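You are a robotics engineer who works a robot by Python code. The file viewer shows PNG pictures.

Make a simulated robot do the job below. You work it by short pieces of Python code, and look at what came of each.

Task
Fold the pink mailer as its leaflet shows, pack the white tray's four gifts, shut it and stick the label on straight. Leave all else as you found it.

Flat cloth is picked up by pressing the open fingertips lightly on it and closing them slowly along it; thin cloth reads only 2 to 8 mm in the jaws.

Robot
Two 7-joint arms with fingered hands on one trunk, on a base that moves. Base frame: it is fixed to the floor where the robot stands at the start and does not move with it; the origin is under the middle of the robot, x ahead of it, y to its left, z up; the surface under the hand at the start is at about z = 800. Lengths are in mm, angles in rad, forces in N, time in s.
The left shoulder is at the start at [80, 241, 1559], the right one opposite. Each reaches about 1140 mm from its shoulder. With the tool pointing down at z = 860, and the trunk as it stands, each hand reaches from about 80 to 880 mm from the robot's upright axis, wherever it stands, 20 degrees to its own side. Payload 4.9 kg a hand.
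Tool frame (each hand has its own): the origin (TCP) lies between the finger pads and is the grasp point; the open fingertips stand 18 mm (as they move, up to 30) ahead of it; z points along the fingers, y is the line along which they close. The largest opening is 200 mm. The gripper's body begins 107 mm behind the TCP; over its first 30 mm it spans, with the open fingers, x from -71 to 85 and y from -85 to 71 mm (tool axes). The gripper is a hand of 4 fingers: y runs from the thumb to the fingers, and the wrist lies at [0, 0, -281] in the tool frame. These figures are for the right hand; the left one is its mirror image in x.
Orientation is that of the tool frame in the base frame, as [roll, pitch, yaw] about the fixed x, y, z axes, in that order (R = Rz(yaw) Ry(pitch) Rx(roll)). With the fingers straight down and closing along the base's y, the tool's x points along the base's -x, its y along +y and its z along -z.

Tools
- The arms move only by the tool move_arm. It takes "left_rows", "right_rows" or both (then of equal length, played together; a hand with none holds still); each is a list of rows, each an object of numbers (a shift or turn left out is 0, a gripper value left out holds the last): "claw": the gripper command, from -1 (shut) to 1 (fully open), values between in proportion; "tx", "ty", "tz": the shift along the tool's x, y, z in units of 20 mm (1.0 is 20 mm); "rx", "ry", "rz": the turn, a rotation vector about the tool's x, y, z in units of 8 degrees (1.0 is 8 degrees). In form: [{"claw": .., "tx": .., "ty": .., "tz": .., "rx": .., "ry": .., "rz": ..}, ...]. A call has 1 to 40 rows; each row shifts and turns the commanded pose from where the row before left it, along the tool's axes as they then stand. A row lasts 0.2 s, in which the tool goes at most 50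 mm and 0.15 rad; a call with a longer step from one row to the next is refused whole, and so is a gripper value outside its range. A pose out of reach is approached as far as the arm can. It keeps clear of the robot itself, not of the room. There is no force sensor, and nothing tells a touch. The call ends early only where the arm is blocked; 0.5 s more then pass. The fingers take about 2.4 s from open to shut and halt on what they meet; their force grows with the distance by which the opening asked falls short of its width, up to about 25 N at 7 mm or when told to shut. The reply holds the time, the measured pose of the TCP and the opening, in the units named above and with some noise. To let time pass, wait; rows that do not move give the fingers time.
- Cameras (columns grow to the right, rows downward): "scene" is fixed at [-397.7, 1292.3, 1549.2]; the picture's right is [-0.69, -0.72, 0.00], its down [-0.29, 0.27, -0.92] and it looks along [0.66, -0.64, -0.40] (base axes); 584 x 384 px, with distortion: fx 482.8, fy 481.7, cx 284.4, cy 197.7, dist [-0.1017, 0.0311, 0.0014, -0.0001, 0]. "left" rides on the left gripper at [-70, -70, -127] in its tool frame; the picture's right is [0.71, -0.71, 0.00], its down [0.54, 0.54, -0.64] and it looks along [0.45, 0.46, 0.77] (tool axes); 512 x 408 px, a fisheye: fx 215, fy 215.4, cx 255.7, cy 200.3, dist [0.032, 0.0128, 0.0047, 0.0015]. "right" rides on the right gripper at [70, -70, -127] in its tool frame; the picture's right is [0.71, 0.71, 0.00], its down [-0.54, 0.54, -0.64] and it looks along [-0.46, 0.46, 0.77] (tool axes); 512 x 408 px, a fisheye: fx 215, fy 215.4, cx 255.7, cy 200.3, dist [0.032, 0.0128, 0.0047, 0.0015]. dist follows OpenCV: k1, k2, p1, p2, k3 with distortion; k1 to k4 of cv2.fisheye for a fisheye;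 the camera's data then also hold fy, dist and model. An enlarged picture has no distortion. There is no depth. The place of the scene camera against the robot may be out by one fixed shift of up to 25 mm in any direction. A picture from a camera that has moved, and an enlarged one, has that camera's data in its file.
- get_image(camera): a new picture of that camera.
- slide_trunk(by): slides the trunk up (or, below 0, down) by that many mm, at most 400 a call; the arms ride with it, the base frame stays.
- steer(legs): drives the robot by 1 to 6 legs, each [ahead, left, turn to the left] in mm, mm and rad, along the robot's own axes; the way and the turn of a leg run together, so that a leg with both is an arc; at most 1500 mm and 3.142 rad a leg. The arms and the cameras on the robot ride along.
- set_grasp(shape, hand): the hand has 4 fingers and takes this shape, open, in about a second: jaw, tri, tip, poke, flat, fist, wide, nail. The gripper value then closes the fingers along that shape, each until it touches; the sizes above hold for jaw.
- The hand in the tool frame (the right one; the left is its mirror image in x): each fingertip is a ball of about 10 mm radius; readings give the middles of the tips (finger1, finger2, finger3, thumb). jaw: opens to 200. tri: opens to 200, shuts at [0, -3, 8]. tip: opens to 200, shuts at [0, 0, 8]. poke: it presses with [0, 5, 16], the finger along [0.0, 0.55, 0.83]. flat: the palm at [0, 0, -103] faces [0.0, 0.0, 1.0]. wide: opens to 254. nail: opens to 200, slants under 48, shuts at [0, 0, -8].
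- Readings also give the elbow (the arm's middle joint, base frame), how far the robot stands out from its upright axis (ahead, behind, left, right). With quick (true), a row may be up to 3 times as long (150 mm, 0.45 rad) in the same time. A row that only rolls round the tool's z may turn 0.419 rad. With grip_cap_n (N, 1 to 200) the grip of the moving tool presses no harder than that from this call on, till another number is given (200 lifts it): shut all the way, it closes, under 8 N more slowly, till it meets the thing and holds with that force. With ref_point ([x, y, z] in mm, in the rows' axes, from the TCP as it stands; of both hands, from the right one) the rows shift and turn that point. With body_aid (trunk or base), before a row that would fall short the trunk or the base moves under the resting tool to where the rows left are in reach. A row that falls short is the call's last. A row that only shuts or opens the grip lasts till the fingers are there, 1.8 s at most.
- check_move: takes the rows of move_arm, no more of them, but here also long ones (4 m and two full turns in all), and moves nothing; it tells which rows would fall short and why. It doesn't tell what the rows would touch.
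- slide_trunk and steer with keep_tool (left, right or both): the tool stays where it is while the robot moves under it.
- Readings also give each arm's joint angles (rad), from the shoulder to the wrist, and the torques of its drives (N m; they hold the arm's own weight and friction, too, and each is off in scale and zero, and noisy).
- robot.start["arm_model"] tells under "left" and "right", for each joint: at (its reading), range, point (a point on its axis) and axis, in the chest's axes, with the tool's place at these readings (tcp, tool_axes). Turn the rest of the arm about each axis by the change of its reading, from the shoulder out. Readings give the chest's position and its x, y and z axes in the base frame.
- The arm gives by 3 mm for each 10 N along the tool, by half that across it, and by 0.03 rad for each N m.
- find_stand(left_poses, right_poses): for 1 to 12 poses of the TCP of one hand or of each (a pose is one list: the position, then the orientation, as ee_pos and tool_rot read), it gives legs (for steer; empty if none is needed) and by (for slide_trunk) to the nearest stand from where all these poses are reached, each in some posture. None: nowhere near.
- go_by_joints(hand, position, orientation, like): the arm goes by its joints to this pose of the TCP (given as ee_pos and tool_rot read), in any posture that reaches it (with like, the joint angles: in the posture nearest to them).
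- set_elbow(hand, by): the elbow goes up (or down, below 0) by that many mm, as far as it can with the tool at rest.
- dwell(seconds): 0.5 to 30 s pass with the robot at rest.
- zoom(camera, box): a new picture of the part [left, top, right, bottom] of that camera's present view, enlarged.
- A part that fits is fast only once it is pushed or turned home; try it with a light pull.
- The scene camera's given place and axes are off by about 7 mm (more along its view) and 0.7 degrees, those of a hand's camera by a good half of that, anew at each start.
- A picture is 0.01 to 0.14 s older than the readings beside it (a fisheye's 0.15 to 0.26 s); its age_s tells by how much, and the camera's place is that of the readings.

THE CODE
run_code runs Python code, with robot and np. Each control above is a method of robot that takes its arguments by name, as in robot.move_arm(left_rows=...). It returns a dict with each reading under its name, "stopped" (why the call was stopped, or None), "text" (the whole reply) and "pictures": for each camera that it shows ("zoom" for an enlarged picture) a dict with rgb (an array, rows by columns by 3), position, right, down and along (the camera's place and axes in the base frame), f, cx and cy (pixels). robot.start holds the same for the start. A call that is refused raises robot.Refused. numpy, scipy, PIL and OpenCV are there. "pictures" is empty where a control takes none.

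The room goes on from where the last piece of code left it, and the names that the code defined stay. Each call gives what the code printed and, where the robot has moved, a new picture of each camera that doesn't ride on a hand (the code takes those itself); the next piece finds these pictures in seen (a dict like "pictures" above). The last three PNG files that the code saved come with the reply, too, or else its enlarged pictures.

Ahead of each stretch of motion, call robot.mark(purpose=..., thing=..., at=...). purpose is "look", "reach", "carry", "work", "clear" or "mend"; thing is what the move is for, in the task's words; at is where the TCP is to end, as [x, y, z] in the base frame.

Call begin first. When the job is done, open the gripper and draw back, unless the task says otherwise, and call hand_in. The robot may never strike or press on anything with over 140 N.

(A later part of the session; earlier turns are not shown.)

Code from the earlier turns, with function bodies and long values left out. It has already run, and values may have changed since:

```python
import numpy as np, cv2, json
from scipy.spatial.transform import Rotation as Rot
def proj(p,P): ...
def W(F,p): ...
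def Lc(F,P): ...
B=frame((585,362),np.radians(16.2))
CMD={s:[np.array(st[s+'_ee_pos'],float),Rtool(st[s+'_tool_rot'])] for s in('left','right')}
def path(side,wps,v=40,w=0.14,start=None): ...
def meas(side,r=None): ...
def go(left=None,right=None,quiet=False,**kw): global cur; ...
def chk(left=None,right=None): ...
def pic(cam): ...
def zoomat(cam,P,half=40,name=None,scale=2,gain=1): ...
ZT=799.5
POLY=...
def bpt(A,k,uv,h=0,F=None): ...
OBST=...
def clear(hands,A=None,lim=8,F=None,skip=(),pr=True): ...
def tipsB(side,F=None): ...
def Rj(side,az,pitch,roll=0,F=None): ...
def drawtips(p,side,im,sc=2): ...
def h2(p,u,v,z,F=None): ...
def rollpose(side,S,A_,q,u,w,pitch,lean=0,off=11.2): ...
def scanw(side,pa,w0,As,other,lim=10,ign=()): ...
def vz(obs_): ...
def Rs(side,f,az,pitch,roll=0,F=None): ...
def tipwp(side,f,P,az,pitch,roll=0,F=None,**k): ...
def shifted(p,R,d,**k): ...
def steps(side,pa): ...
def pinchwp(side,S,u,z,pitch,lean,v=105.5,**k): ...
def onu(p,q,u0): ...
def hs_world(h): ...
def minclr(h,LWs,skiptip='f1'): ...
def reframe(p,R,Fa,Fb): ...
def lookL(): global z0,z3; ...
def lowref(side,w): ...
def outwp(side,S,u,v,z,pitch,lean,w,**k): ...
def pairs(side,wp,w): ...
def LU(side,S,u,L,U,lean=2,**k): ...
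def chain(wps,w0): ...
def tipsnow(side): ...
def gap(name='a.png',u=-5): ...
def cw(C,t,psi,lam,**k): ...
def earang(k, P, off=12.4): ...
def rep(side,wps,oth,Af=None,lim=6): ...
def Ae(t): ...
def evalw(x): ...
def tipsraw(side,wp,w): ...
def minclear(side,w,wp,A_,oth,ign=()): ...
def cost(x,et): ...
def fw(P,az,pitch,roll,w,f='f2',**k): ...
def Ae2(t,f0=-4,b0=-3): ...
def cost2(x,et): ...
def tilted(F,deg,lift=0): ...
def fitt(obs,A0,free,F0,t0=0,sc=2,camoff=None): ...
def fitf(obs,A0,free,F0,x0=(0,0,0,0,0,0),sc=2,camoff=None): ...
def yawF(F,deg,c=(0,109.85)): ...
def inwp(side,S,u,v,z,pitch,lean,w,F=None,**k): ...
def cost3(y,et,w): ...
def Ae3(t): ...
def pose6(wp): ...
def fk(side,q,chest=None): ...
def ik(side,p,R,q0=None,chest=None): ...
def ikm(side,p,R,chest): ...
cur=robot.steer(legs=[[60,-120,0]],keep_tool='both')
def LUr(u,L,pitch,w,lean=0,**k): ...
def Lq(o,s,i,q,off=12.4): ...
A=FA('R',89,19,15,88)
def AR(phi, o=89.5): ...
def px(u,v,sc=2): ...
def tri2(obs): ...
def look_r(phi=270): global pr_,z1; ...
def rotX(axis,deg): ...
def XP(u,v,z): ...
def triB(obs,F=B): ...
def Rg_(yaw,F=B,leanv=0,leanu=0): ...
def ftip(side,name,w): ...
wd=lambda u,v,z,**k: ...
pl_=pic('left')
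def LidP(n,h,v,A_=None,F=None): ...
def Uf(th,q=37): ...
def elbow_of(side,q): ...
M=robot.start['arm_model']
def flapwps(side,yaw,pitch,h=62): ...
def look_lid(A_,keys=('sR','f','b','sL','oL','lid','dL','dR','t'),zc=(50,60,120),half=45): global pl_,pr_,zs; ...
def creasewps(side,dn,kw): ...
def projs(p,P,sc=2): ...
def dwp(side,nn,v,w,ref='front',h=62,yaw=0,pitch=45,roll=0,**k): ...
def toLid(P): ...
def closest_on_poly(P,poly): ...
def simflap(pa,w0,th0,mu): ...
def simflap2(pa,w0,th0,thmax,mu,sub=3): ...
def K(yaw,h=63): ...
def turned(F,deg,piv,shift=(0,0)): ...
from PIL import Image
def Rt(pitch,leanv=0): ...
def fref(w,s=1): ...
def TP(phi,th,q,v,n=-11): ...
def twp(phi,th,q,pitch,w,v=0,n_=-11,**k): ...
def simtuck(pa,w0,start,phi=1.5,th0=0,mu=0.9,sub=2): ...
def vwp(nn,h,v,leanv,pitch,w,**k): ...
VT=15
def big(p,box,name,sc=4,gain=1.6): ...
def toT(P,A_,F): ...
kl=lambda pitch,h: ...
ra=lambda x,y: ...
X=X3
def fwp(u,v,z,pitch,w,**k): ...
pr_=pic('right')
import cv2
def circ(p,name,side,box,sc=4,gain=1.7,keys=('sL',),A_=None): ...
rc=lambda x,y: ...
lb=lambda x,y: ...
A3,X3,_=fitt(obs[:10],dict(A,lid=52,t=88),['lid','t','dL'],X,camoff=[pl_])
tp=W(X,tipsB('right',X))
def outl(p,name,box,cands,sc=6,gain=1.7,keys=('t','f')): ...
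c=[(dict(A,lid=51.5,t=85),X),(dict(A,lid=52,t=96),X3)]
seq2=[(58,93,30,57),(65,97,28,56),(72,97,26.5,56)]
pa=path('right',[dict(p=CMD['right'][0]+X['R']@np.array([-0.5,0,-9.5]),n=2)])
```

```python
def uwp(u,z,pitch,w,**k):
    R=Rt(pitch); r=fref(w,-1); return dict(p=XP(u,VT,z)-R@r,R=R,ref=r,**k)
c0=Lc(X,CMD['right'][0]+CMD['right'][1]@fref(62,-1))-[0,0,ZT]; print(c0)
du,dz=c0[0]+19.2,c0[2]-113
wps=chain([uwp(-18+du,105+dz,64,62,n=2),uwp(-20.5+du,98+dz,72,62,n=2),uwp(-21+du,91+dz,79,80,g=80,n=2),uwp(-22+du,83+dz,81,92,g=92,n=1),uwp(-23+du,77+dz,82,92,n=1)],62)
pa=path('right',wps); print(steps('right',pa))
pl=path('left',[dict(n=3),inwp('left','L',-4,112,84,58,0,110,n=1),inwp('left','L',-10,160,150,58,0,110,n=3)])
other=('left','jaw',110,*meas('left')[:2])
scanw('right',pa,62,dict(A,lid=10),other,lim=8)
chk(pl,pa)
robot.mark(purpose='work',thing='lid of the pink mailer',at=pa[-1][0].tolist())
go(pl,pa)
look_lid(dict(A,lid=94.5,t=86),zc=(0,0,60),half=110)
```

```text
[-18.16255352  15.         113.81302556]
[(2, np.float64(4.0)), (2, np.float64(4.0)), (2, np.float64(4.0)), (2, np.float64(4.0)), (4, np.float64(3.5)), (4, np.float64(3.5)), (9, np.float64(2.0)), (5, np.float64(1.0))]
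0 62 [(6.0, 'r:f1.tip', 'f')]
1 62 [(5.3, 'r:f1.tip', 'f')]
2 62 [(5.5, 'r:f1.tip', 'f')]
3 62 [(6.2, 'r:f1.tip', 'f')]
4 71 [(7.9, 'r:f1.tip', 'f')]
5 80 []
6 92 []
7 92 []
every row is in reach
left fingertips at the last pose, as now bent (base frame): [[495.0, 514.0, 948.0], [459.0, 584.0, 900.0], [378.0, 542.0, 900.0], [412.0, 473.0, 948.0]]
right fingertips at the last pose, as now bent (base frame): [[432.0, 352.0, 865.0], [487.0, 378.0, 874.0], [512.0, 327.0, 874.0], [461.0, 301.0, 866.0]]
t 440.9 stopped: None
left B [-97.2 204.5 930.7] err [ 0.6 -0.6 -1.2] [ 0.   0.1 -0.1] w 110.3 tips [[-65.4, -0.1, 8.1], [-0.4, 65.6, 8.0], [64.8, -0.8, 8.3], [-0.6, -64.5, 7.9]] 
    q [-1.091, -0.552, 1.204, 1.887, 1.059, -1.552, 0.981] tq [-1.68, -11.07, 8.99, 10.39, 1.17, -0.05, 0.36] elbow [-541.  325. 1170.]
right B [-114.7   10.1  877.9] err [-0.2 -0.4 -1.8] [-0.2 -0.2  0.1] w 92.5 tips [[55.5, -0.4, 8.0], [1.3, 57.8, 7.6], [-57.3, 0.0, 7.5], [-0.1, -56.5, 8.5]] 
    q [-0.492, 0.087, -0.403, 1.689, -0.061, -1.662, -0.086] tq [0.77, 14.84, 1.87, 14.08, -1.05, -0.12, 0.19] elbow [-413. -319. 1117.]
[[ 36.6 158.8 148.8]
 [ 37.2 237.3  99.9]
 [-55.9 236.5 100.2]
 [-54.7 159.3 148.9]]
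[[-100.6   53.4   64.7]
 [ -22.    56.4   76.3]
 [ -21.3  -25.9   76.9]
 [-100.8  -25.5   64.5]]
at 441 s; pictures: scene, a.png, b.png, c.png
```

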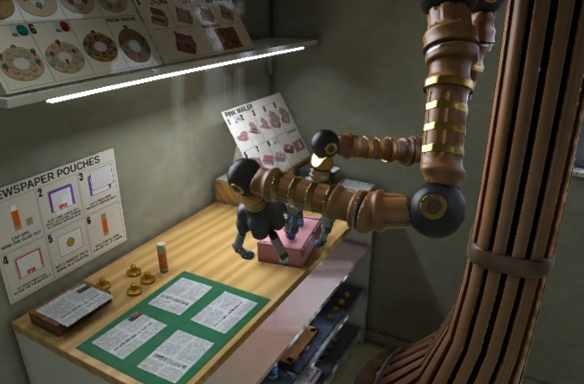

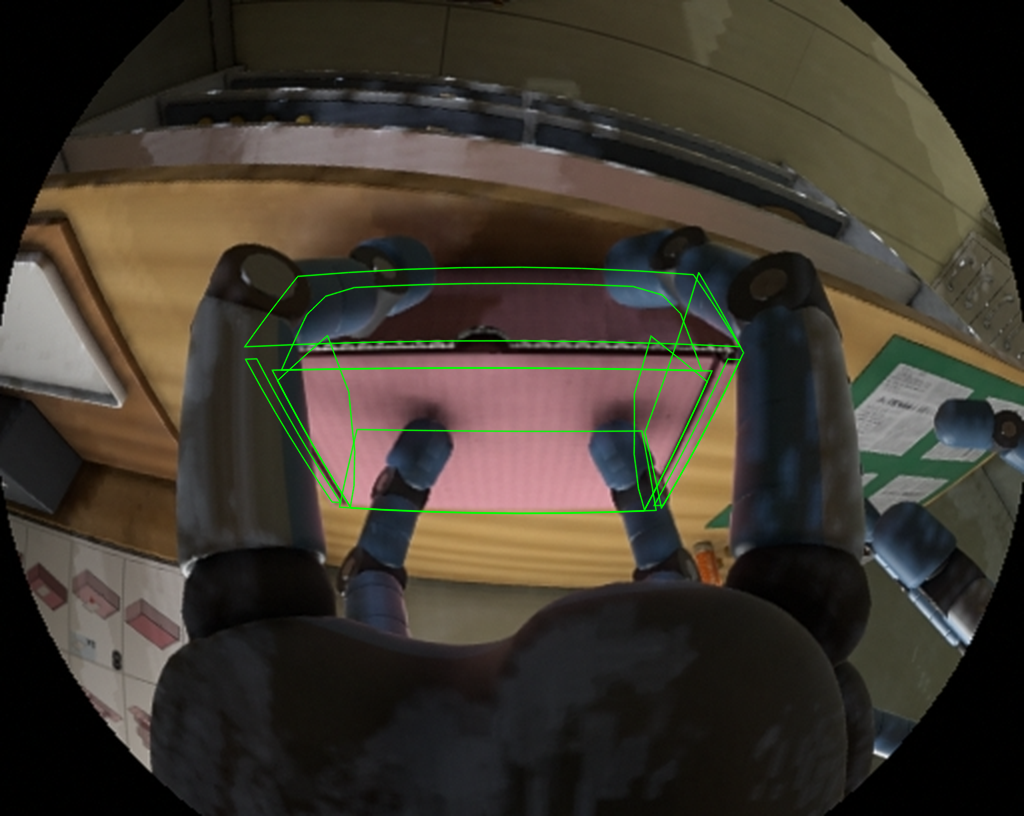

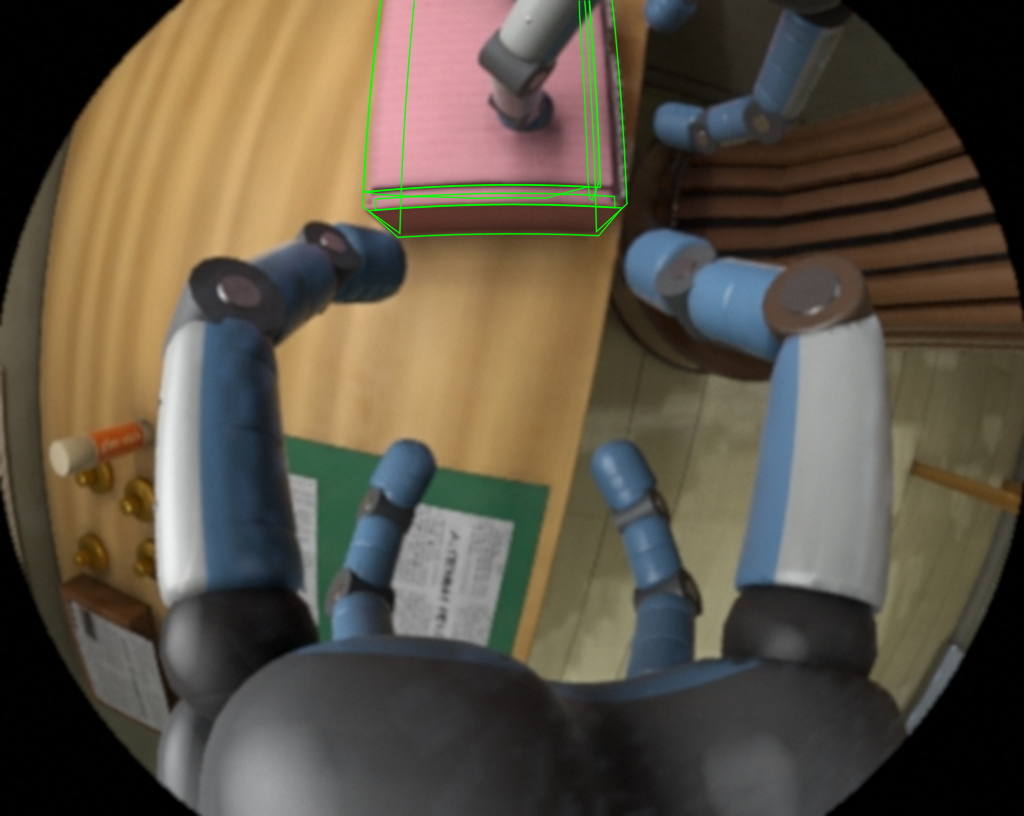

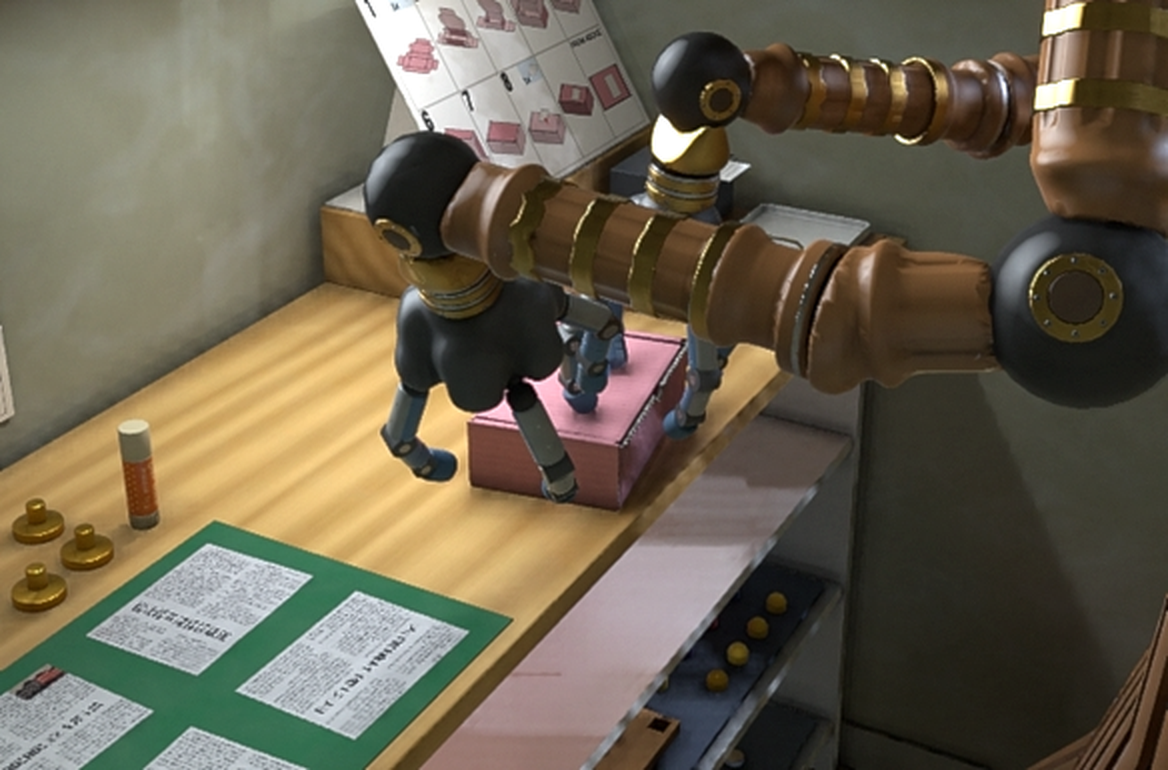

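```python
print(np.round(M['right']['range'],2).tolist()); print(cur["right joints allow a turn about the tool's z of"]); print({k:(np.round(v[0]),np.round(v[1])) for k,v in OBST.items()})
LB=lambda u,v,z:W(B,[u,v,z])
for roll in (0,180,90,-90):
  for az,pit in ((0,20),(-15,20),(0,30)):
    R=Rj('right',az,pit,roll,B); p=LB(42,-515.5,881.5)-R@np.array([0,0,8.])
    best=[]
    for q7 in (-2.5,0,2.5):
        q0=np.array(cur['right_joint angles']); q0[6]=q7
        q,e=ik('right',p,R,q0); best.append((round(e,1),q.round(2).tolist(),Lc(B,elbow_of('right',q)).round().tolist()))
    print(roll,az,pit,min(best))
zl=zoomat('scene',LB(80,-515,880),22,'a.png',2,1.3)
```

```text
[[-1.87, 1.87], [-1.15, 2.16], [-2.57, 2.57], [0.03, 2.57], [-2.86, 2.86], [-2.01, 2.01], [-3.0, 3.0]]
[3.142, -2.967]
{'table': (array([-151, -600,  770]), array([ 385., 1000.,  800.])), 'backwall': (array([ 385, -700,    0]), array([ 500, 1000, 2000])), 'sidewall': (array([-2000,  -700,     0]), array([ 500, -606, 2500])), 'woodbox': (array([ 179, -600,  790]), array([ 385, -172,  882])), 'board': (array([-135, -590,  790]), array([ 170, -261,  809])), 'tray': (array([-117, -584,  800]), array([  25, -280,  822])), 'mat': (array([-146,  270,  790]), array([148, 700, 802])), 'shelf': (array([ 180, -700, 1340]), array([ 400,  700, 1380])), 'glue': (array([192, 295, 800]), array([222, 325, 895])), 'disp': (array([  52, -572,  800]), array([ 170, -440,  882])), 'gifts': (array([ -90, -572,  800]), array([   2, -372,  829])), 'label': (array([  29, -547,  879]), array([ 125, -483,  884]))}
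0 0 20 (np.float64(0.0), [-0.69, -0.52, 0.62, 1.65, -0.66, -0.03, -2.95], [-1389.0, -507.0, 1153.0])
0 -15 20 (np.float64(0.0), [0.19, -0.37, 0.06, 1.68, -0.15, -0.09, 2.53], [-1333.0, -354.0, 1127.0])
0 0 30 (np.float64(0.0), [-1.05, -0.68, 0.73, 1.76, -0.41, -0.34, -2.95], [-1386.0, -607.0, 1191.0])
180 0 20 (np.float64(0.0), [-1.82, -1.06, 0.46, 1.65, -1.06, -1.0, 1.57], [-1218.0, -782.0, 1309.0])
180 -15 20 (np.float64(0.0), [-1.82, -0.96, 0.52, 1.68, -0.85, -1.2, 1.41], [-1213.0, -753.0, 1271.0])
180 0 30 (np.float64(0.0), [-1.76, -1.1, 0.54, 1.76, -0.82, -0.82, 1.32], [-1238.0, -792.0, 1325.0])
90 0 20 (np.float64(0.1), [-0.73, -0.53, 0.64, 1.65, -1.11, -0.05, -0.9], [-1389.0, -517.0, 1156.0])
90 -15 20 (np.float64(0.0), [-1.39, -0.75, 0.61, 1.68, -1.05, -0.87, -0.43], [-1324.0, -669.0, 1207.0])
90 0 30 (np.float64(0.0), [-1.54, -0.98, 0.64, 1.76, -0.82, -0.65, -0.49], [-1307.0, -751.0, 1280.0])
-90 0 20 (np.float64(0.1), [-0.7, -0.52, 0.63, 1.65, -0.74, -0.03, 1.85], [-1388.0, -508.0, 1153.0])
-90 -15 20 (np.float64(0.0), [0.31, -0.37, -0.01, 1.68, 0.32, -0.09, 0.45], [-1324.0, -339.0, 1126.0])
-90 0 30 (np.float64(0.0), [-1.16, -0.74, 0.72, 1.76, -0.56, -0.38, 2.01], [-1379.0, -640.0, 1207.0])
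at 441 s; pictures: a.png
```

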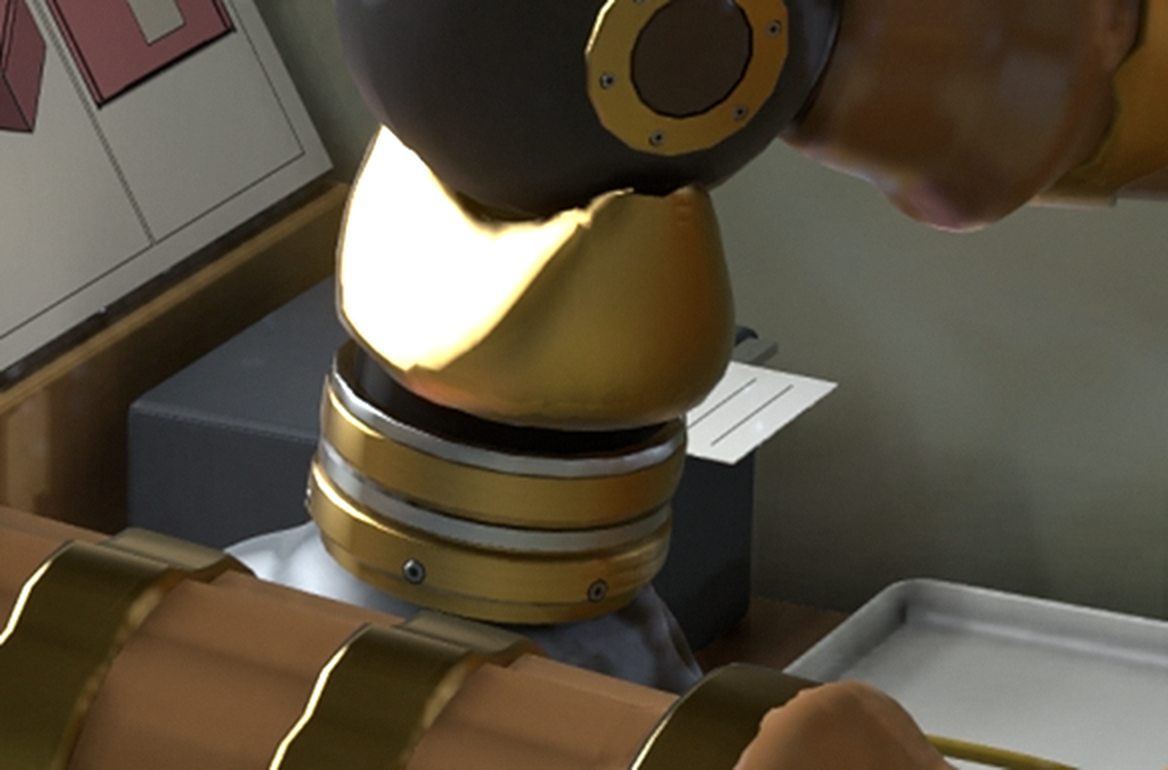

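```python
p0,R0=CMD['right']
pa=path('right',[dict(p=p0+[0,0,-3],n=1)])
robot.mark(purpose='work',thing='lid of the pink mailer, pressed home',at=pa[-1][0].tolist())
go(None,pa); print(tipsB('right')-[0,0,ZT])
pa=path('right',[dict(p=p0+[0,0,12],n=1),dict(p=p0+B['R']@np.array([0,-20,50]),n=1)])
robot.mark(purpose='clear',thing='lid of the pink mailer',at=pa[-1][0].tolist())
go(None,pa)
look_lid(dict(A,lid=94.5,t=86),keys=('sR','f','sL','oL'),zc=(0,0,60),half=60)
```

```text
t 441.5 stopped: None
left B [-97.2 205.1 931.1] err [ 0.6 -0.1 -0.8] [ 0.   0.1 -0.1] w 110.3 tips [[-65.4, -0.1, 8.1], [-0.4, 65.6, 8.0], [64.8, -0.8, 8.3], [-0.6, -64.5, 7.9]] 
    q [-1.093, -0.552, 1.206, 1.887, 1.061, -1.553, 0.979] tq [-1.49, -11.32, 8.97, 10.75, 1.08, 0.04, 0.33] elbow [-541.  325. 1170.]
right B [-114.     9.8  878.3] err [ 0.6 -0.8  1.6] [-0.1 -0.2  0.1] w 91.1 tips [[55.5, -0.4, 8.0], [0.2, 56.5, 7.3], [-56.9, -0.4, 7.9], [-0.1, -56.5, 8.5]] 
    q [-0.492, 0.086, -0.403, 1.688, -0.063, -1.655, -0.086] tq [1.11, 12.95, 1.82, 12.65, -0.93, -0.6, 0.21] elbow [-415. -322. 1116.]
[[ -99.9   53.    65.1]
 [ -21.5   54.3   77.1]
 [ -21.1  -26.3   76.8]
 [-100.1  -26.    64.8]]
t 442.4 stopped: None
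left B [-97.6 204.9 931.2] err [ 0.2 -0.3 -0.7] [ 0.   0.1 -0.1] w 110.3 tips [[-65.4, -0.1, 8.1], [-0.4, 65.6, 8.0], [64.8, -0.8, 8.3], [-0.6, -64.5, 7.9]] 
    q [-1.091, -0.552, 1.206, 1.887, 1.061, -1.553, 0.979] tq [-1.49, -11.46, 8.93, 10.55, 0.99, 0.1, 0.35] elbow [-541.  325. 1170.]
right B [-115.9  -11.3  926.7] err [-1.3 -1.9 -3. ] [-0.2  0.   0. ] w 91.0 tips [[55.5, -0.4, 8.0], [-0.3, 54.2, 8.4], [-56.9, -0.4, 7.9], [-0.1, -56.5, 8.5]] 
    q [-0.471, 0.068, -0.389, 1.826, -0.066, -1.78, -0.129] tq [0.35, 16.06, 1.25, 15.0, -0.95, -0.05, 0.11] elbow [-422. -327. 1114.]
[[ 36.3 159.2 149.3]
 [ 36.8 237.7 100.4]
 [-56.2 236.9 100.7]
 [-55.1 159.7 149.4]]
[[-105.7   32.6  113.7]
 [ -28.3   31.9  124.1]
 [ -26.9  -46.8  125. ]
 [-105.9  -46.3  113.4]]
at 442 s; pictures: scene, a.png, b.png, c.png
```

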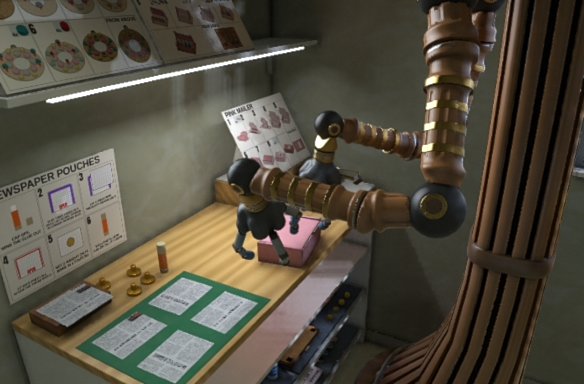

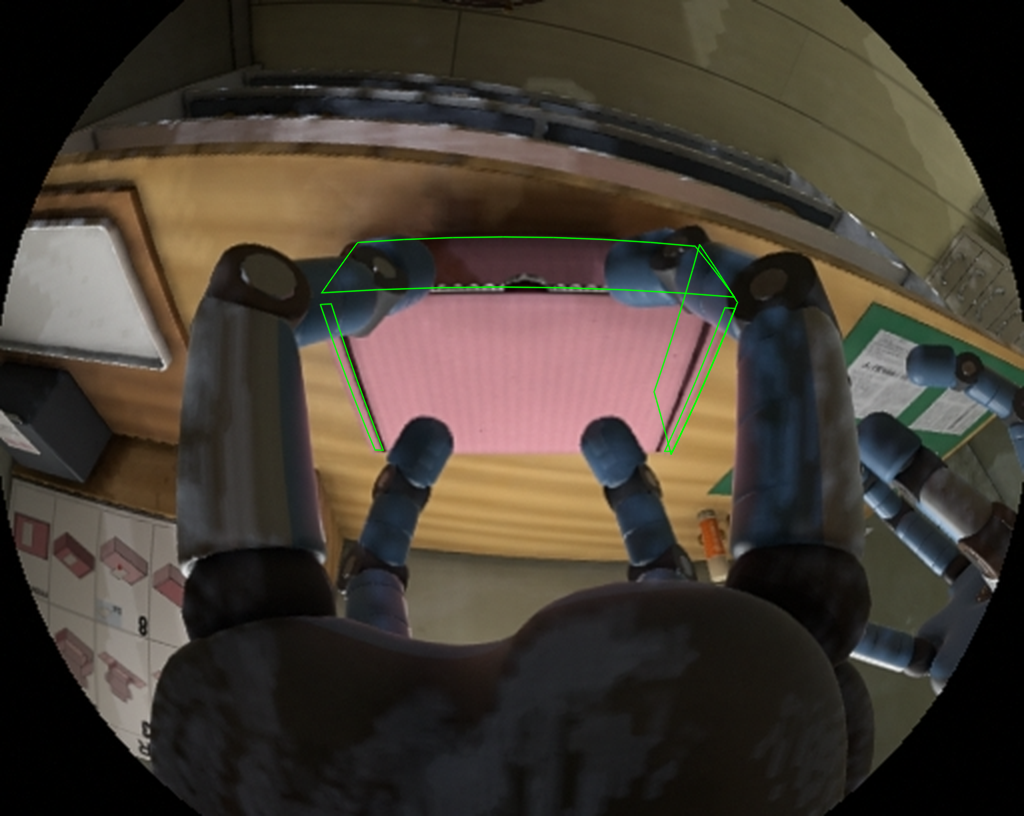

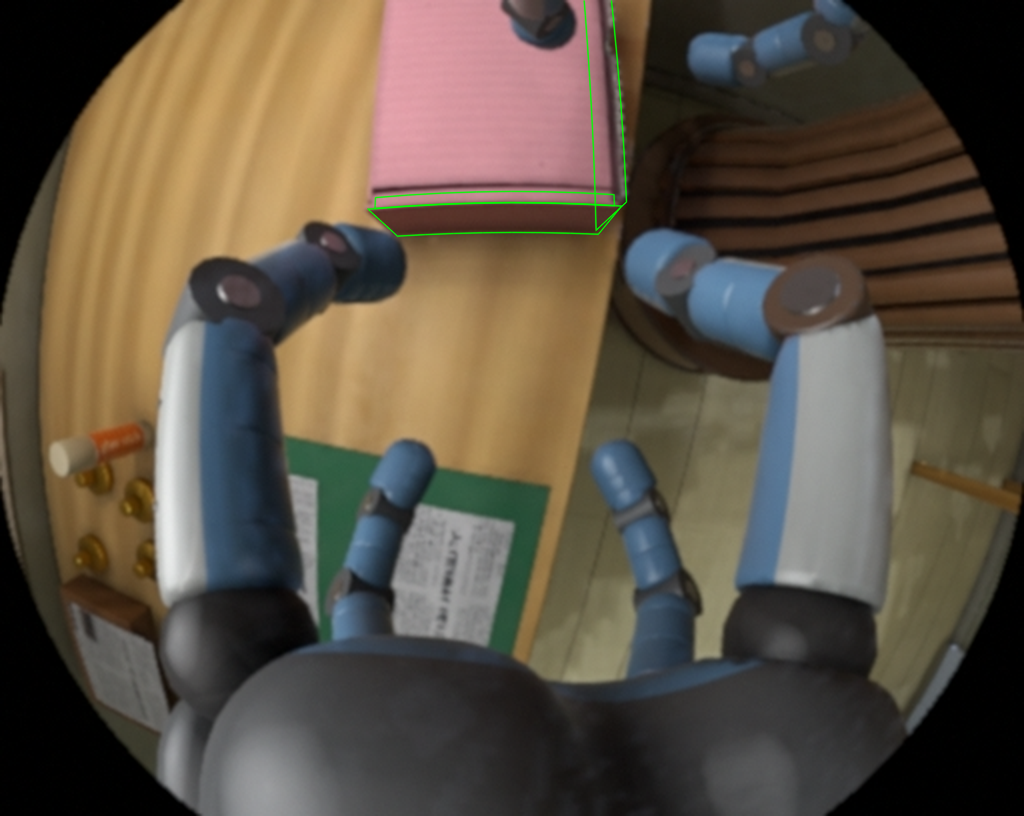

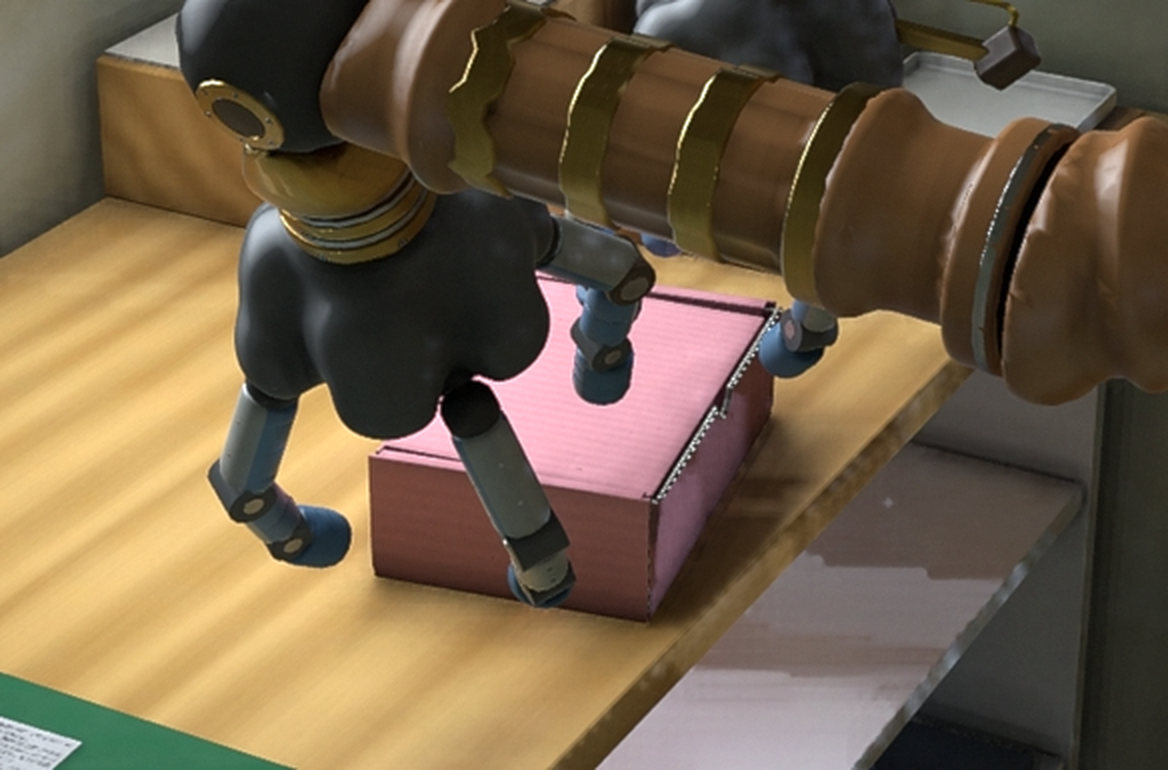

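```python
def lwp(u,v,z,az,pitch,roll=0,F=None,**k):
    F=F or B; R=Rj('right',az,pitch,roll,F); r=np.array([0,0,8.]); return dict(p=W(F,[u,v,z])-R@r,R=R,ref=r,**k)
azX=np.degrees(X['th']-B['th']); print(azX)
print(np.degrees(Rot.from_matrix(Rj('right',azX,82,180,B).T@CMD['right'][1]).magnitude()))
from scipy.interpolate import CubicSpline
kn=np.array([[-115,-11,922],[-105,-130,955],[-80,-290,965],[-45,-430,935],[-18,-498,898],[4,-515.5,884]])
cs=CubicSpline([0,.2,.45,.7,.88,1],kn)
N=24; wps=[]
for i in range(1,N+1):
    s=i/N; r=min(1,i/(N-1))
    wps.append(lwp(*cs(s),azX*(1-s),82+(20-82)*r,180*(1-r),n=1,g=92+(40-92)*min(1,s*1.3)))
pa=path('right',wps); st=steps('right',pa); print(max(s[0] for s in st),max(s[1] for s in st))
other=('left','jaw',110,*meas('left')[:2])
A.update(lid=94.5,t=86,dL=100)
OBST.pop('gifts',None)
scanw('right',pa,92,A,other,lim=25)
chk(None,pa)
q=np.array(cur['right_joint angles'])
for p_,R_,g in pa[1::2]:
    q,e=ik('right',p_,R_,q); print(q.round(2),round(e,1),elbow_of('right',q))
```

```text
10.61571504117536
1.8577577114712144e-14
27 8.1
0 89 []
1 86 []
2 84 []
3 81 []
4 78 []
5 75 []
6 72 []
7 69 []
8 67 []
9 64 []
10 61 []
11 58 []
12 55 []
13 53 []
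14 50 []
15 47 []
16 44 []
17 41 []
18 40 []
19 40 []
20 40 []
21 40 [(23.3, 'r:palm', 'sidewall')]
22 40 [(17.4, 'r:palm', 'sidewall'), (24.5, 'r:f1.tip', 'label'), (24.6, 'r:f2.prox', 'tray')]
23 40 [(15.5, 'r:palm', 'sidewall'), (16.7, 'r:f1.tip', 'label'), (21.7, 'r:f2.prox', 'tray')]
every row is in reach
right fingertips at the last pose, as now bent (base frame): [[758.0, -166.0, 921.0], [732.0, -173.0, 848.0], [710.0, -98.0, 847.0], [736.0, -90.0, 921.0]]
[-0.44 -0.04 -0.34  1.97 -0.15 -1.74 -0.49] 0.0 [-463. -350. 1109.]
[-0.44 -0.16 -0.26  2.1  -0.21 -1.66 -0.84] 0.0 [-508. -375. 1110.]
[-0.47 -0.27 -0.14  2.2  -0.22 -1.55 -1.19] 0.0 [-550. -402. 1116.]
[-0.5  -0.38 -0.01  2.27 -0.2  -1.41 -1.5 ] 0.0 [-587. -432. 1127.]
[-0.57 -0.48  0.13  2.29 -0.15 -1.24 -1.79] 0.0 [-617. -468. 1142.]
[-0.66 -0.58  0.28  2.28 -0.1  -1.06 -2.03] 0.0 [-637. -509. 1161.]
[-0.76 -0.67  0.4   2.23 -0.1  -0.87 -2.2 ] 0.0 [-645. -556. 1184.]
[-0.85 -0.75  0.48  2.15 -0.17 -0.67 -2.32] 0.0 [-645. -593. 1205.]
[-0.88 -0.78  0.51  2.04 -0.32 -0.49 -2.41] 0.0 [-645. -608. 1215.]
[-0.84 -0.75  0.53  1.91 -0.53 -0.31 -2.5 ] 0.0 [-648. -593. 1206.]
[-0.69 -0.65  0.54  1.78 -0.76 -0.11 -2.65] 0.0 [-652. -542. 1181.]
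[-0.57 -0.57  0.54  1.71 -0.87  0.   -2.76] 0.0 [-642. -503. 1161.]
at 442 s; pictures: scene
```

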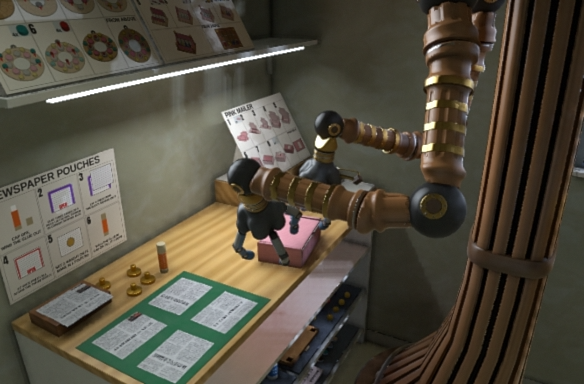

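```python
def trial(rollf,pitf,azf,N=24,pr=True,kn_=kn):
    cs=CubicSpline([0,.2,.45,.7,.88,1],kn_); wps=[]
    for i in range(1,N+1):
        s=i/N; wps.append(lwp(*cs(s),azf(s),pitf(s),rollf(s),n=1,g=92+(40-92)*min(1,s*1.3)))
    pa=path('right',wps); st=steps('right',pa)
    q=np.array(cur['right_joint angles']); E=[]
    for p_,R_,g in pa:
        q,e=ik('right',p_,R_,q); E.append(elbow_of('right',q)[1])
    print('step',max(s[0] for s in st),max(s[1] for s in st),'elbow v',np.array(E[1::2]).astype(int),q.round(2),round(e,1))
    return pa,q
I=np.interp
for az1 in (0,-10,-20):
    print(az1)
    trial(lambda s:I(s,[0,.8,1],[180,0,0]),lambda s:I(s,[0,.6,1],[82,78,20]),lambda s:I(s,[0,1],[azX,az1]),28)
    trial(lambda s:I(s,[0,1],[180,360]),lambda s:I(s,[0,1],[82,20]),lambda s:I(s,[0,1],[azX,az1]),25)
    trial(lambda s:I(s,[0,1],[180,270]),lambda s:I(s,[0,1],[82,20]),lambda s:I(s,[0,1],[azX,az1]),16)
    trial(lambda s:180,lambda s:I(s,[0,1],[82,32]),lambda s:I(s,[0,1],[azX,az1]),16)
```

```text
0
step 23 9.3 elbow v [-339 -352 -362 -371 -379 -384 -389 -426 -565 -669 -711 -682 -612 -503] [-0.57 -0.57  0.54  1.71 -0.68  0.   -2.95] 0.0
step 26 8.0 elbow v [-349 -370 -386 -393 -391 -381 -367 -355 -350 -351 -358 -363] [ 0.14 -0.42  0.25  1.71  1.41 -0.39  0.92] 0.0
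step 41 7.4 elbow v [-361 -390 -405 -406 -404 -411 -442 -504] [-0.57 -0.57  0.54  1.71  0.89  0.    0.19] 0.0
step 41 3.2 elbow v [-359 -387 -407 -419 -427 -436 -450 -460] [-0.39 -0.5   0.52  1.83  0.49 -0.4  -1.08] 0.0
-10
step 23 9.1 elbow v [-339 -352 -362 -371 -378 -384 -388 -392 -517 -620 -670 -645 -583 -456] [-0.39 -0.51  0.38  1.73 -1.13 -0.16 -2.55] 0.1
step 26 8.4 elbow v [-349 -369 -385 -393 -391 -380 -364 -348 -336 -333 -338 -356] [ 0.05 -0.45  0.19  1.73  0.87 -0.09  1.54] 0.0
step 41 7.9 elbow v [-361 -389 -404 -404 -396 -389 -389 -391] [-0.06 -0.46  0.24  1.73  0.37 -0.06  0.52] 0.0
step 41 3.4 elbow v [-358 -386 -406 -417 -423 -427 -427 -414] [-0.18 -0.46  0.32  1.86  0.05 -0.41 -0.68] 0.0
-20
step 23 8.9 elbow v [-339 -351 -362 -370 -377 -383 -387 -390 -467 -567 -621 -606 -566 -532] [-0.79 -0.57  0.44  1.74 -1.2  -0.63 -2.25] 0.0
step 26 8.8 elbow v [-348 -369 -384 -392 -390 -380 -362 -341 -321 -304 -293 -286] [ 0.54 -0.46 -0.16  1.74  0.31 -0.07  1.97] 0.0
step 41 8.5 elbow v [-360 -388 -403 -402 -389 -367 -337 -296] [ 0.47 -0.45 -0.12  1.74 -0.15 -0.07  0.88] 0.0
step 41 3.7 elbow v [-358 -385 -404 -415 -419 -417 -407 -380] [-0.02 -0.43  0.14  1.86 -0.37 -0.47 -0.27] 0.0
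at 442 s; pictures: none, as the robot has not moved
```

```python
pa,q=trial(lambda s:I(s,[0,1],[180,360]),lambda s:I(s,[0,1],[82,22]),lambda s:I(s,[0,1],[azX,0]),24)
scanw('right',pa,92,A,other,lim=25)
chk(None,pa)
nxt=path('right',[lwp(44,-515.5,881.5,0,22,n=2),lwp(20,-505,930,0,24,n=2),lwp(-50,-300,970,5,26,n=6),lwp(-29,-20,ZT+135,0,28,F=X,n=8),lwp(-29,-20,ZT+104,0,28,F=X,n=2)],start=pa[-1][:2])
for p_,R_,g in nxt:
    q,e=ik('right',p_,R_,q); print(q.round(2),round(e,1),elbow_of('right',q))
chk(None,pa+nxt[1::2]) 
```

```text
step 27 8.3 elbow v [-349 -371 -386 -393 -389 -377 -362 -350 -345 -346 -350 -352] [ 0.2  -0.42  0.22  1.73  1.26 -0.43  1.05] 0.0
0 89 []
1 86 []
2 84 []
3 81 []
4 78 []
5 75 []
6 72 []
7 69 []
8 67 []
9 64 []
10 61 []
11 58 []
12 55 []
13 53 []
14 50 []
15 47 []
16 44 []
17 41 []
18 40 []
19 40 []
20 40 []
21 40 [(23.3, 'r:palm', 'sidewall')]
22 40 [(17.9, 'r:palm', 'sidewall'), (22.4, 'r:th.tip', 'label'), (24.4, 'r:f3.prox', 'tray')]
23 40 [(15.5, 'r:palm', 'sidewall'), (16.0, 'r:f1.tip', 'label'), (24.0, 'r:f3.prox', 'tray')]
every row is in reach
right fingertips at the last pose, as now bent (base frame): [[759.0, -165.0, 920.0], [731.0, -173.0, 848.0], [708.0, -98.0, 847.0], [737.0, -90.0, 921.0]]
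[ 0.2  -0.38  0.21  1.7   1.23 -0.42  1.08] 0.0 [-601. -355. 1127.]
[ 0.2  -0.33  0.2   1.67  1.19 -0.42  1.11] 0.0 [-584. -357. 1122.]
[ 0.25 -0.38  0.16  1.78  1.04 -0.46  1.26] 0.0 [-599. -346. 1127.]
[ 0.3  -0.41  0.13  1.87  0.92 -0.52  1.37] 0.0 [-613. -335. 1131.]
[ 0.32 -0.46  0.06  1.93  0.85 -0.5   1.42] 0.0 [-631. -322. 1139.]
[ 0.35 -0.51 -0.01  1.98  0.78 -0.48  1.46] 0.0 [-648. -308. 1148.]
[ 0.39 -0.56 -0.08  2.02  0.72 -0.47  1.49] 0.0 [-663. -291. 1157.]
[ 0.42 -0.61 -0.16  2.06  0.65 -0.46  1.52] 0.0 [-677. -274. 1168.]
[ 0.46 -0.66 -0.23  2.09  0.59 -0.45  1.53] 0.0 [-690. -256. 1180.]
[ 0.49 -0.71 -0.3   2.12  0.53 -0.44  1.53] 0.0 [-703. -237. 1194.]
[ 0.53 -0.74 -0.37  2.1   0.48 -0.41  1.52] 0.0 [-705. -221. 1202.]
[ 0.56 -0.77 -0.45  2.08  0.44 -0.37  1.51] 0.0 [-706. -204. 1210.]
[ 0.6  -0.8  -0.52  2.05  0.39 -0.34  1.5 ] 0.0 [-707. -187. 1219.]
[ 0.64 -0.82 -0.58  2.01  0.35 -0.3   1.48] 0.0 [-706. -171. 1228.]
[ 0.68 -0.85 -0.64  1.97  0.32 -0.27  1.47] 0.0 [-704. -155. 1237.]
[ 0.72 -0.87 -0.69  1.92  0.29 -0.23  1.45] 0.0 [-701. -140. 1245.]
[ 0.75 -0.89 -0.75  1.87  0.26 -0.19  1.43] 0.0 [-696. -126. 1253.]
[ 0.79 -0.91 -0.79  1.81  0.23 -0.14  1.41] 0.0 [-691. -112. 1261.]
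[ 0.78 -0.88 -0.79  1.77  0.25 -0.12  1.42] 0.0 [-687. -119. 1252.]
[ 0.78 -0.86 -0.79  1.73  0.26 -0.09  1.43] 0.0 [-682. -127. 1242.]
right hand would fall short: row 31, 32, 33, 34 (row 31: the arm would meet the robot's body; short by 10.0 mm and 0.0 rad; another posture of the arm reaches the last pose; with body_aid the robot looks for a place from which the rows are in reach)
right fingertips at the last pose, as now bent (base frame): [[552.0, 297.0, 936.0], [519.0, 281.0, 868.0], [483.0, 350.0, 867.0], [516.0, 367.0, 937.0]]
at 442 s; pictures: scene
```

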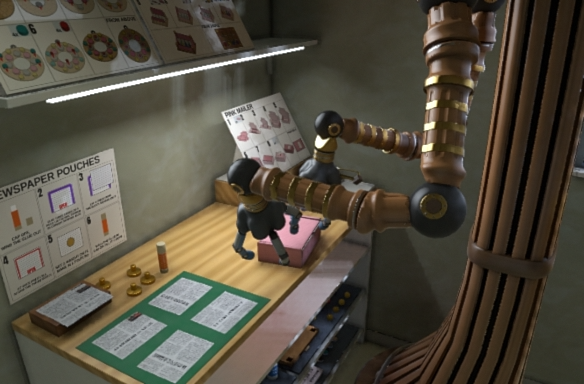

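```python
for roll,pit,az in ((180,32,0),(180,32,-5),(270,20,-6)):
  for pc in (pit,45):
    print('---',roll,pit,az,pc)
    pa,q=trial(lambda s:I(s,[0,1],[180,roll]),lambda s:I(s,[0,1],[82,pit]),lambda s:I(s,[0,1],[azX,az]),15)
    nxt=path('right',[lwp(44,-515.5,881.5,az,pit,roll,n=1),lwp(20,-505,935,az,pit,roll,n=2),lwp(-50,-300,975,az+5,pc,roll,n=5),lwp(-29,-90,ZT+160,az,pc,roll,F=X,n=5),lwp(-29,-20,ZT+104,az,28,roll,F=X,n=3)],start=pa[-1][:2])
    E=[]
    for p_,R_,g in nxt:
        q,e=ik('right',p_,R_,q); E.append(elbow_of('right',q)[1])
    print(np.array(E).astype(int),q.round(2))
    print(clear([('right','jaw',30,*nxt[0][:2])],A,lim=25,pr=False))
    chk(None,pa+nxt)
```

```text
--- 180 32 0 32
step 44 3.4 elbow v [-361 -390 -410 -421 -430 -442 -456] [-0.39 -0.5   0.52  1.83  0.49 -0.4  -1.08] 0.0
[-453 -450 -448 -434 -419 -403 -386 -367 -348 -328 -307 -285 -262 -237 -206 -169] [ 0.66 -0.77 -0.82  1.73 -0.81 -0.13 -0.53]
[(1.4, 'r:th.dist', 'label'), (4.5, 'r:f2.tip', 'disp'), (15.5, 'r:palm', 'sidewall')]
every row is in reach
right fingertips at the last pose, as now bent (base frame): [[484.0, 350.0, 868.0], [516.0, 366.0, 936.0], [552.0, 296.0, 937.0], [519.0, 279.0, 867.0]]
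--- 180 32 0 45
step 44 3.4 elbow v [-361 -390 -410 -421 -430 -442 -456] [-0.39 -0.5   0.52  1.83  0.49 -0.4  -1.08] 0.0
[-453 -450 -448 -434 -424 -415 -409 -404 -399 -394 -388 -382 -376 -377 -375 -372] [-0.22 -0.33 -0.63  1.73 -1.13 -0.73  0.36]
[(1.4, 'r:th.dist', 'label'), (4.5, 'r:f2.tip', 'disp'), (15.5, 'r:palm', 'sidewall')]
every row is in reach
right fingertips at the last pose, as now bent (base frame): [[484.0, 350.0, 868.0], [516.0, 367.0, 936.0], [552.0, 297.0, 937.0], [519.0, 280.0, 867.0]]
--- 180 32 -5 32
step 44 3.5 elbow v [-360 -389 -409 -420 -428 -435 -440] [-0.29 -0.48  0.42  1.85  0.27 -0.4  -0.88] 0.0
[-432 -431 -429 -416 -401 -385 -368 -350 -331 -311 -290 -268 -246 -217 -175 -106] [ 0.83 -0.9  -0.81  1.69 -1.15 -0.02 -0.32]
[(1.0, 'r:f1.dist', 'label'), (4.5, 'r:f2.tip', 'disp')]
every row is in reach
right fingertips at the last pose, as now bent (base frame): [[486.0, 352.0, 867.0], [520.0, 366.0, 936.0], [550.0, 294.0, 937.0], [515.0, 279.0, 867.0]]
--- 180 32 -5 45
step 44 3.5 elbow v [-360 -389 -409 -420 -428 -435 -440] [-0.29 -0.48  0.42  1.85  0.27 -0.4  -0.88] 0.0
[-432 -431 -429 -418 -409 -402 -397 -393 -389 -384 -379 -374 -369 -371 -370 -368] [-0.23 -0.28 -0.68  1.69 -1.18 -0.86  0.47]
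[(1.0, 'r:f1.dist', 'label'), (4.5, 'r:f2.tip', 'disp')]
every row is in reach
right fingertips at the last pose, as now bent (base frame): [[486.0, 352.0, 868.0], [520.0, 366.0, 936.0], [550.0, 294.0, 937.0], [515.0, 280.0, 867.0]]
--- 270 20 -6 20
step 44 8.2 elbow v [-363 -392 -406 -404 -398 -402 -422] [-0.26 -0.49  0.37  1.72  0.57 -0.05  0.39] 0.0
[-428 -413 -401 -374 -348 -322 -296 -270 -247 -224 -202 -181 -161 -138 -117  -96] [ 0.86 -0.92 -0.8   1.69 -0.09  0.01  0.17]
[(2.2, 'r:th.tip', 'disp'), (4.1, 'r:f1.tip', 'label'), (21.7, 'r:f3.prox', 'tray')]
every row is in reach
right fingertips at the last pose, as now bent (base frame): [[521.0, 366.0, 936.0], [549.0, 294.0, 937.0], [515.0, 280.0, 867.0], [487.0, 354.0, 867.0]]
--- 270 20 -6 45
step 44 8.2 elbow v [-363 -392 -406 -404 -398 -402 -422] [-0.26 -0.49  0.37  1.72  0.57 -0.05  0.39] 0.0
[-428 -413 -401 -363 -336 -316 -302 -293 -285 -276 -268 -258 -248 -240 -218 -234] [ 0.48 -0.61 -0.92  1.69 -1.41 -0.44  1.86]
[(2.2, 'r:th.tip', 'disp'), (4.1, 'r:f1.tip', 'label'), (21.7, 'r:f3.prox', 'tray')]
every row is in reach
right fingertips at the last pose, as now bent (base frame): [[521.0, 366.0, 936.0], [549.0, 294.0, 937.0], [515.0, 280.0, 867.0], [487.0, 354.0, 867.0]]
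at 442 s; pictures: scene
```

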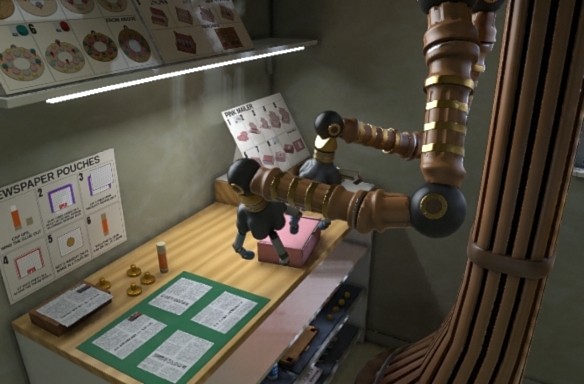

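```python
kn2=np.array([[-115,-11,922],[-105,-130,950],[-80,-290,960],[-45,-425,935],[-16,-492,900],[6,-511,886]])
pa,q=trial(lambda s:180,lambda s:I(s,[0,1],[82,32]),lambda s:I(s,[0,1],[azX,0]),15,kn_=kn2)
scanw('right',pa,92,A,other,lim=25)
robot.mark(purpose='reach',thing='label',at=pa[-1][0].tolist())
go(None,pa)
print(tipsB('right',B))
pr_=pic('right'); big(pr_,(0,0,1024,816),'a.png',2,1.5); big(pr_,(300,200,760,600),'b.png',5,1.8)
zs=zoomat('scene',LB(50,-515,880),25,'c.png',2,1.3)
```

```text
step 44 3.4 elbow v [-361 -391 -411 -422 -431 -442 -455] [-0.39 -0.5   0.51  1.84  0.46 -0.4  -1.05] 0.0
0 87 []
1 83 []
2 78 []
3 74 []
4 69 []
5 65 []
6 60 []
7 56 []
8 51 []
9 47 []
10 42 []
11 40 []
12 40 []
13 40 [(24.1, 'r:f3.tip', 'label')]
14 40 [(13.2, 'r:f2.tip', 'label'), (20.0, 'r:palm', 'sidewall')]
t 446.6 stopped: None
left B [-97.3 204.8 930.9] err [ 0.5 -0.4 -1. ] [ 0.1  0.  -0.1] w 110.3 tips [[-65.4, -0.1, 8.1], [-0.4, 65.6, 8.0], [64.8, -0.8, 8.3], [-0.6, -64.5, 7.9]] 
    q [-1.094, -0.552, 1.21, 1.883, 1.063, -1.553, 0.977] tq [-0.95, -11.38, 8.22, 10.94, 1.02, 0.04, 0.37] elbow [-542.  323. 1168.]
right B [   2.2 -511.7  890.2] err [ 3.  -0.7 -0. ] [-0.2 -0.1  0.2] w 39.5 tips [[29.4, 0.5, 7.9], [-0.4, 29.8, 8.7], [-29.1, -0.5, 8.6], [1.0, -29.4, 8.5]] 
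    q [-0.394, -0.499, 0.51, 1.841, 0.473, -0.4, -1.059] tq [0.84, -0.77, 5.03, 15.72, -0.52, 1.49, 0.21] elbow [-632. -460. 1151.]
[[  -2.  -490.7  868.6]
 [  20.8 -490.8  903.7]
 [  20.3 -532.6  902.9]
 [  -1.9 -531.9  867.5]]
at 447 s; pictures: scene, a.png, b.png, c.png
```

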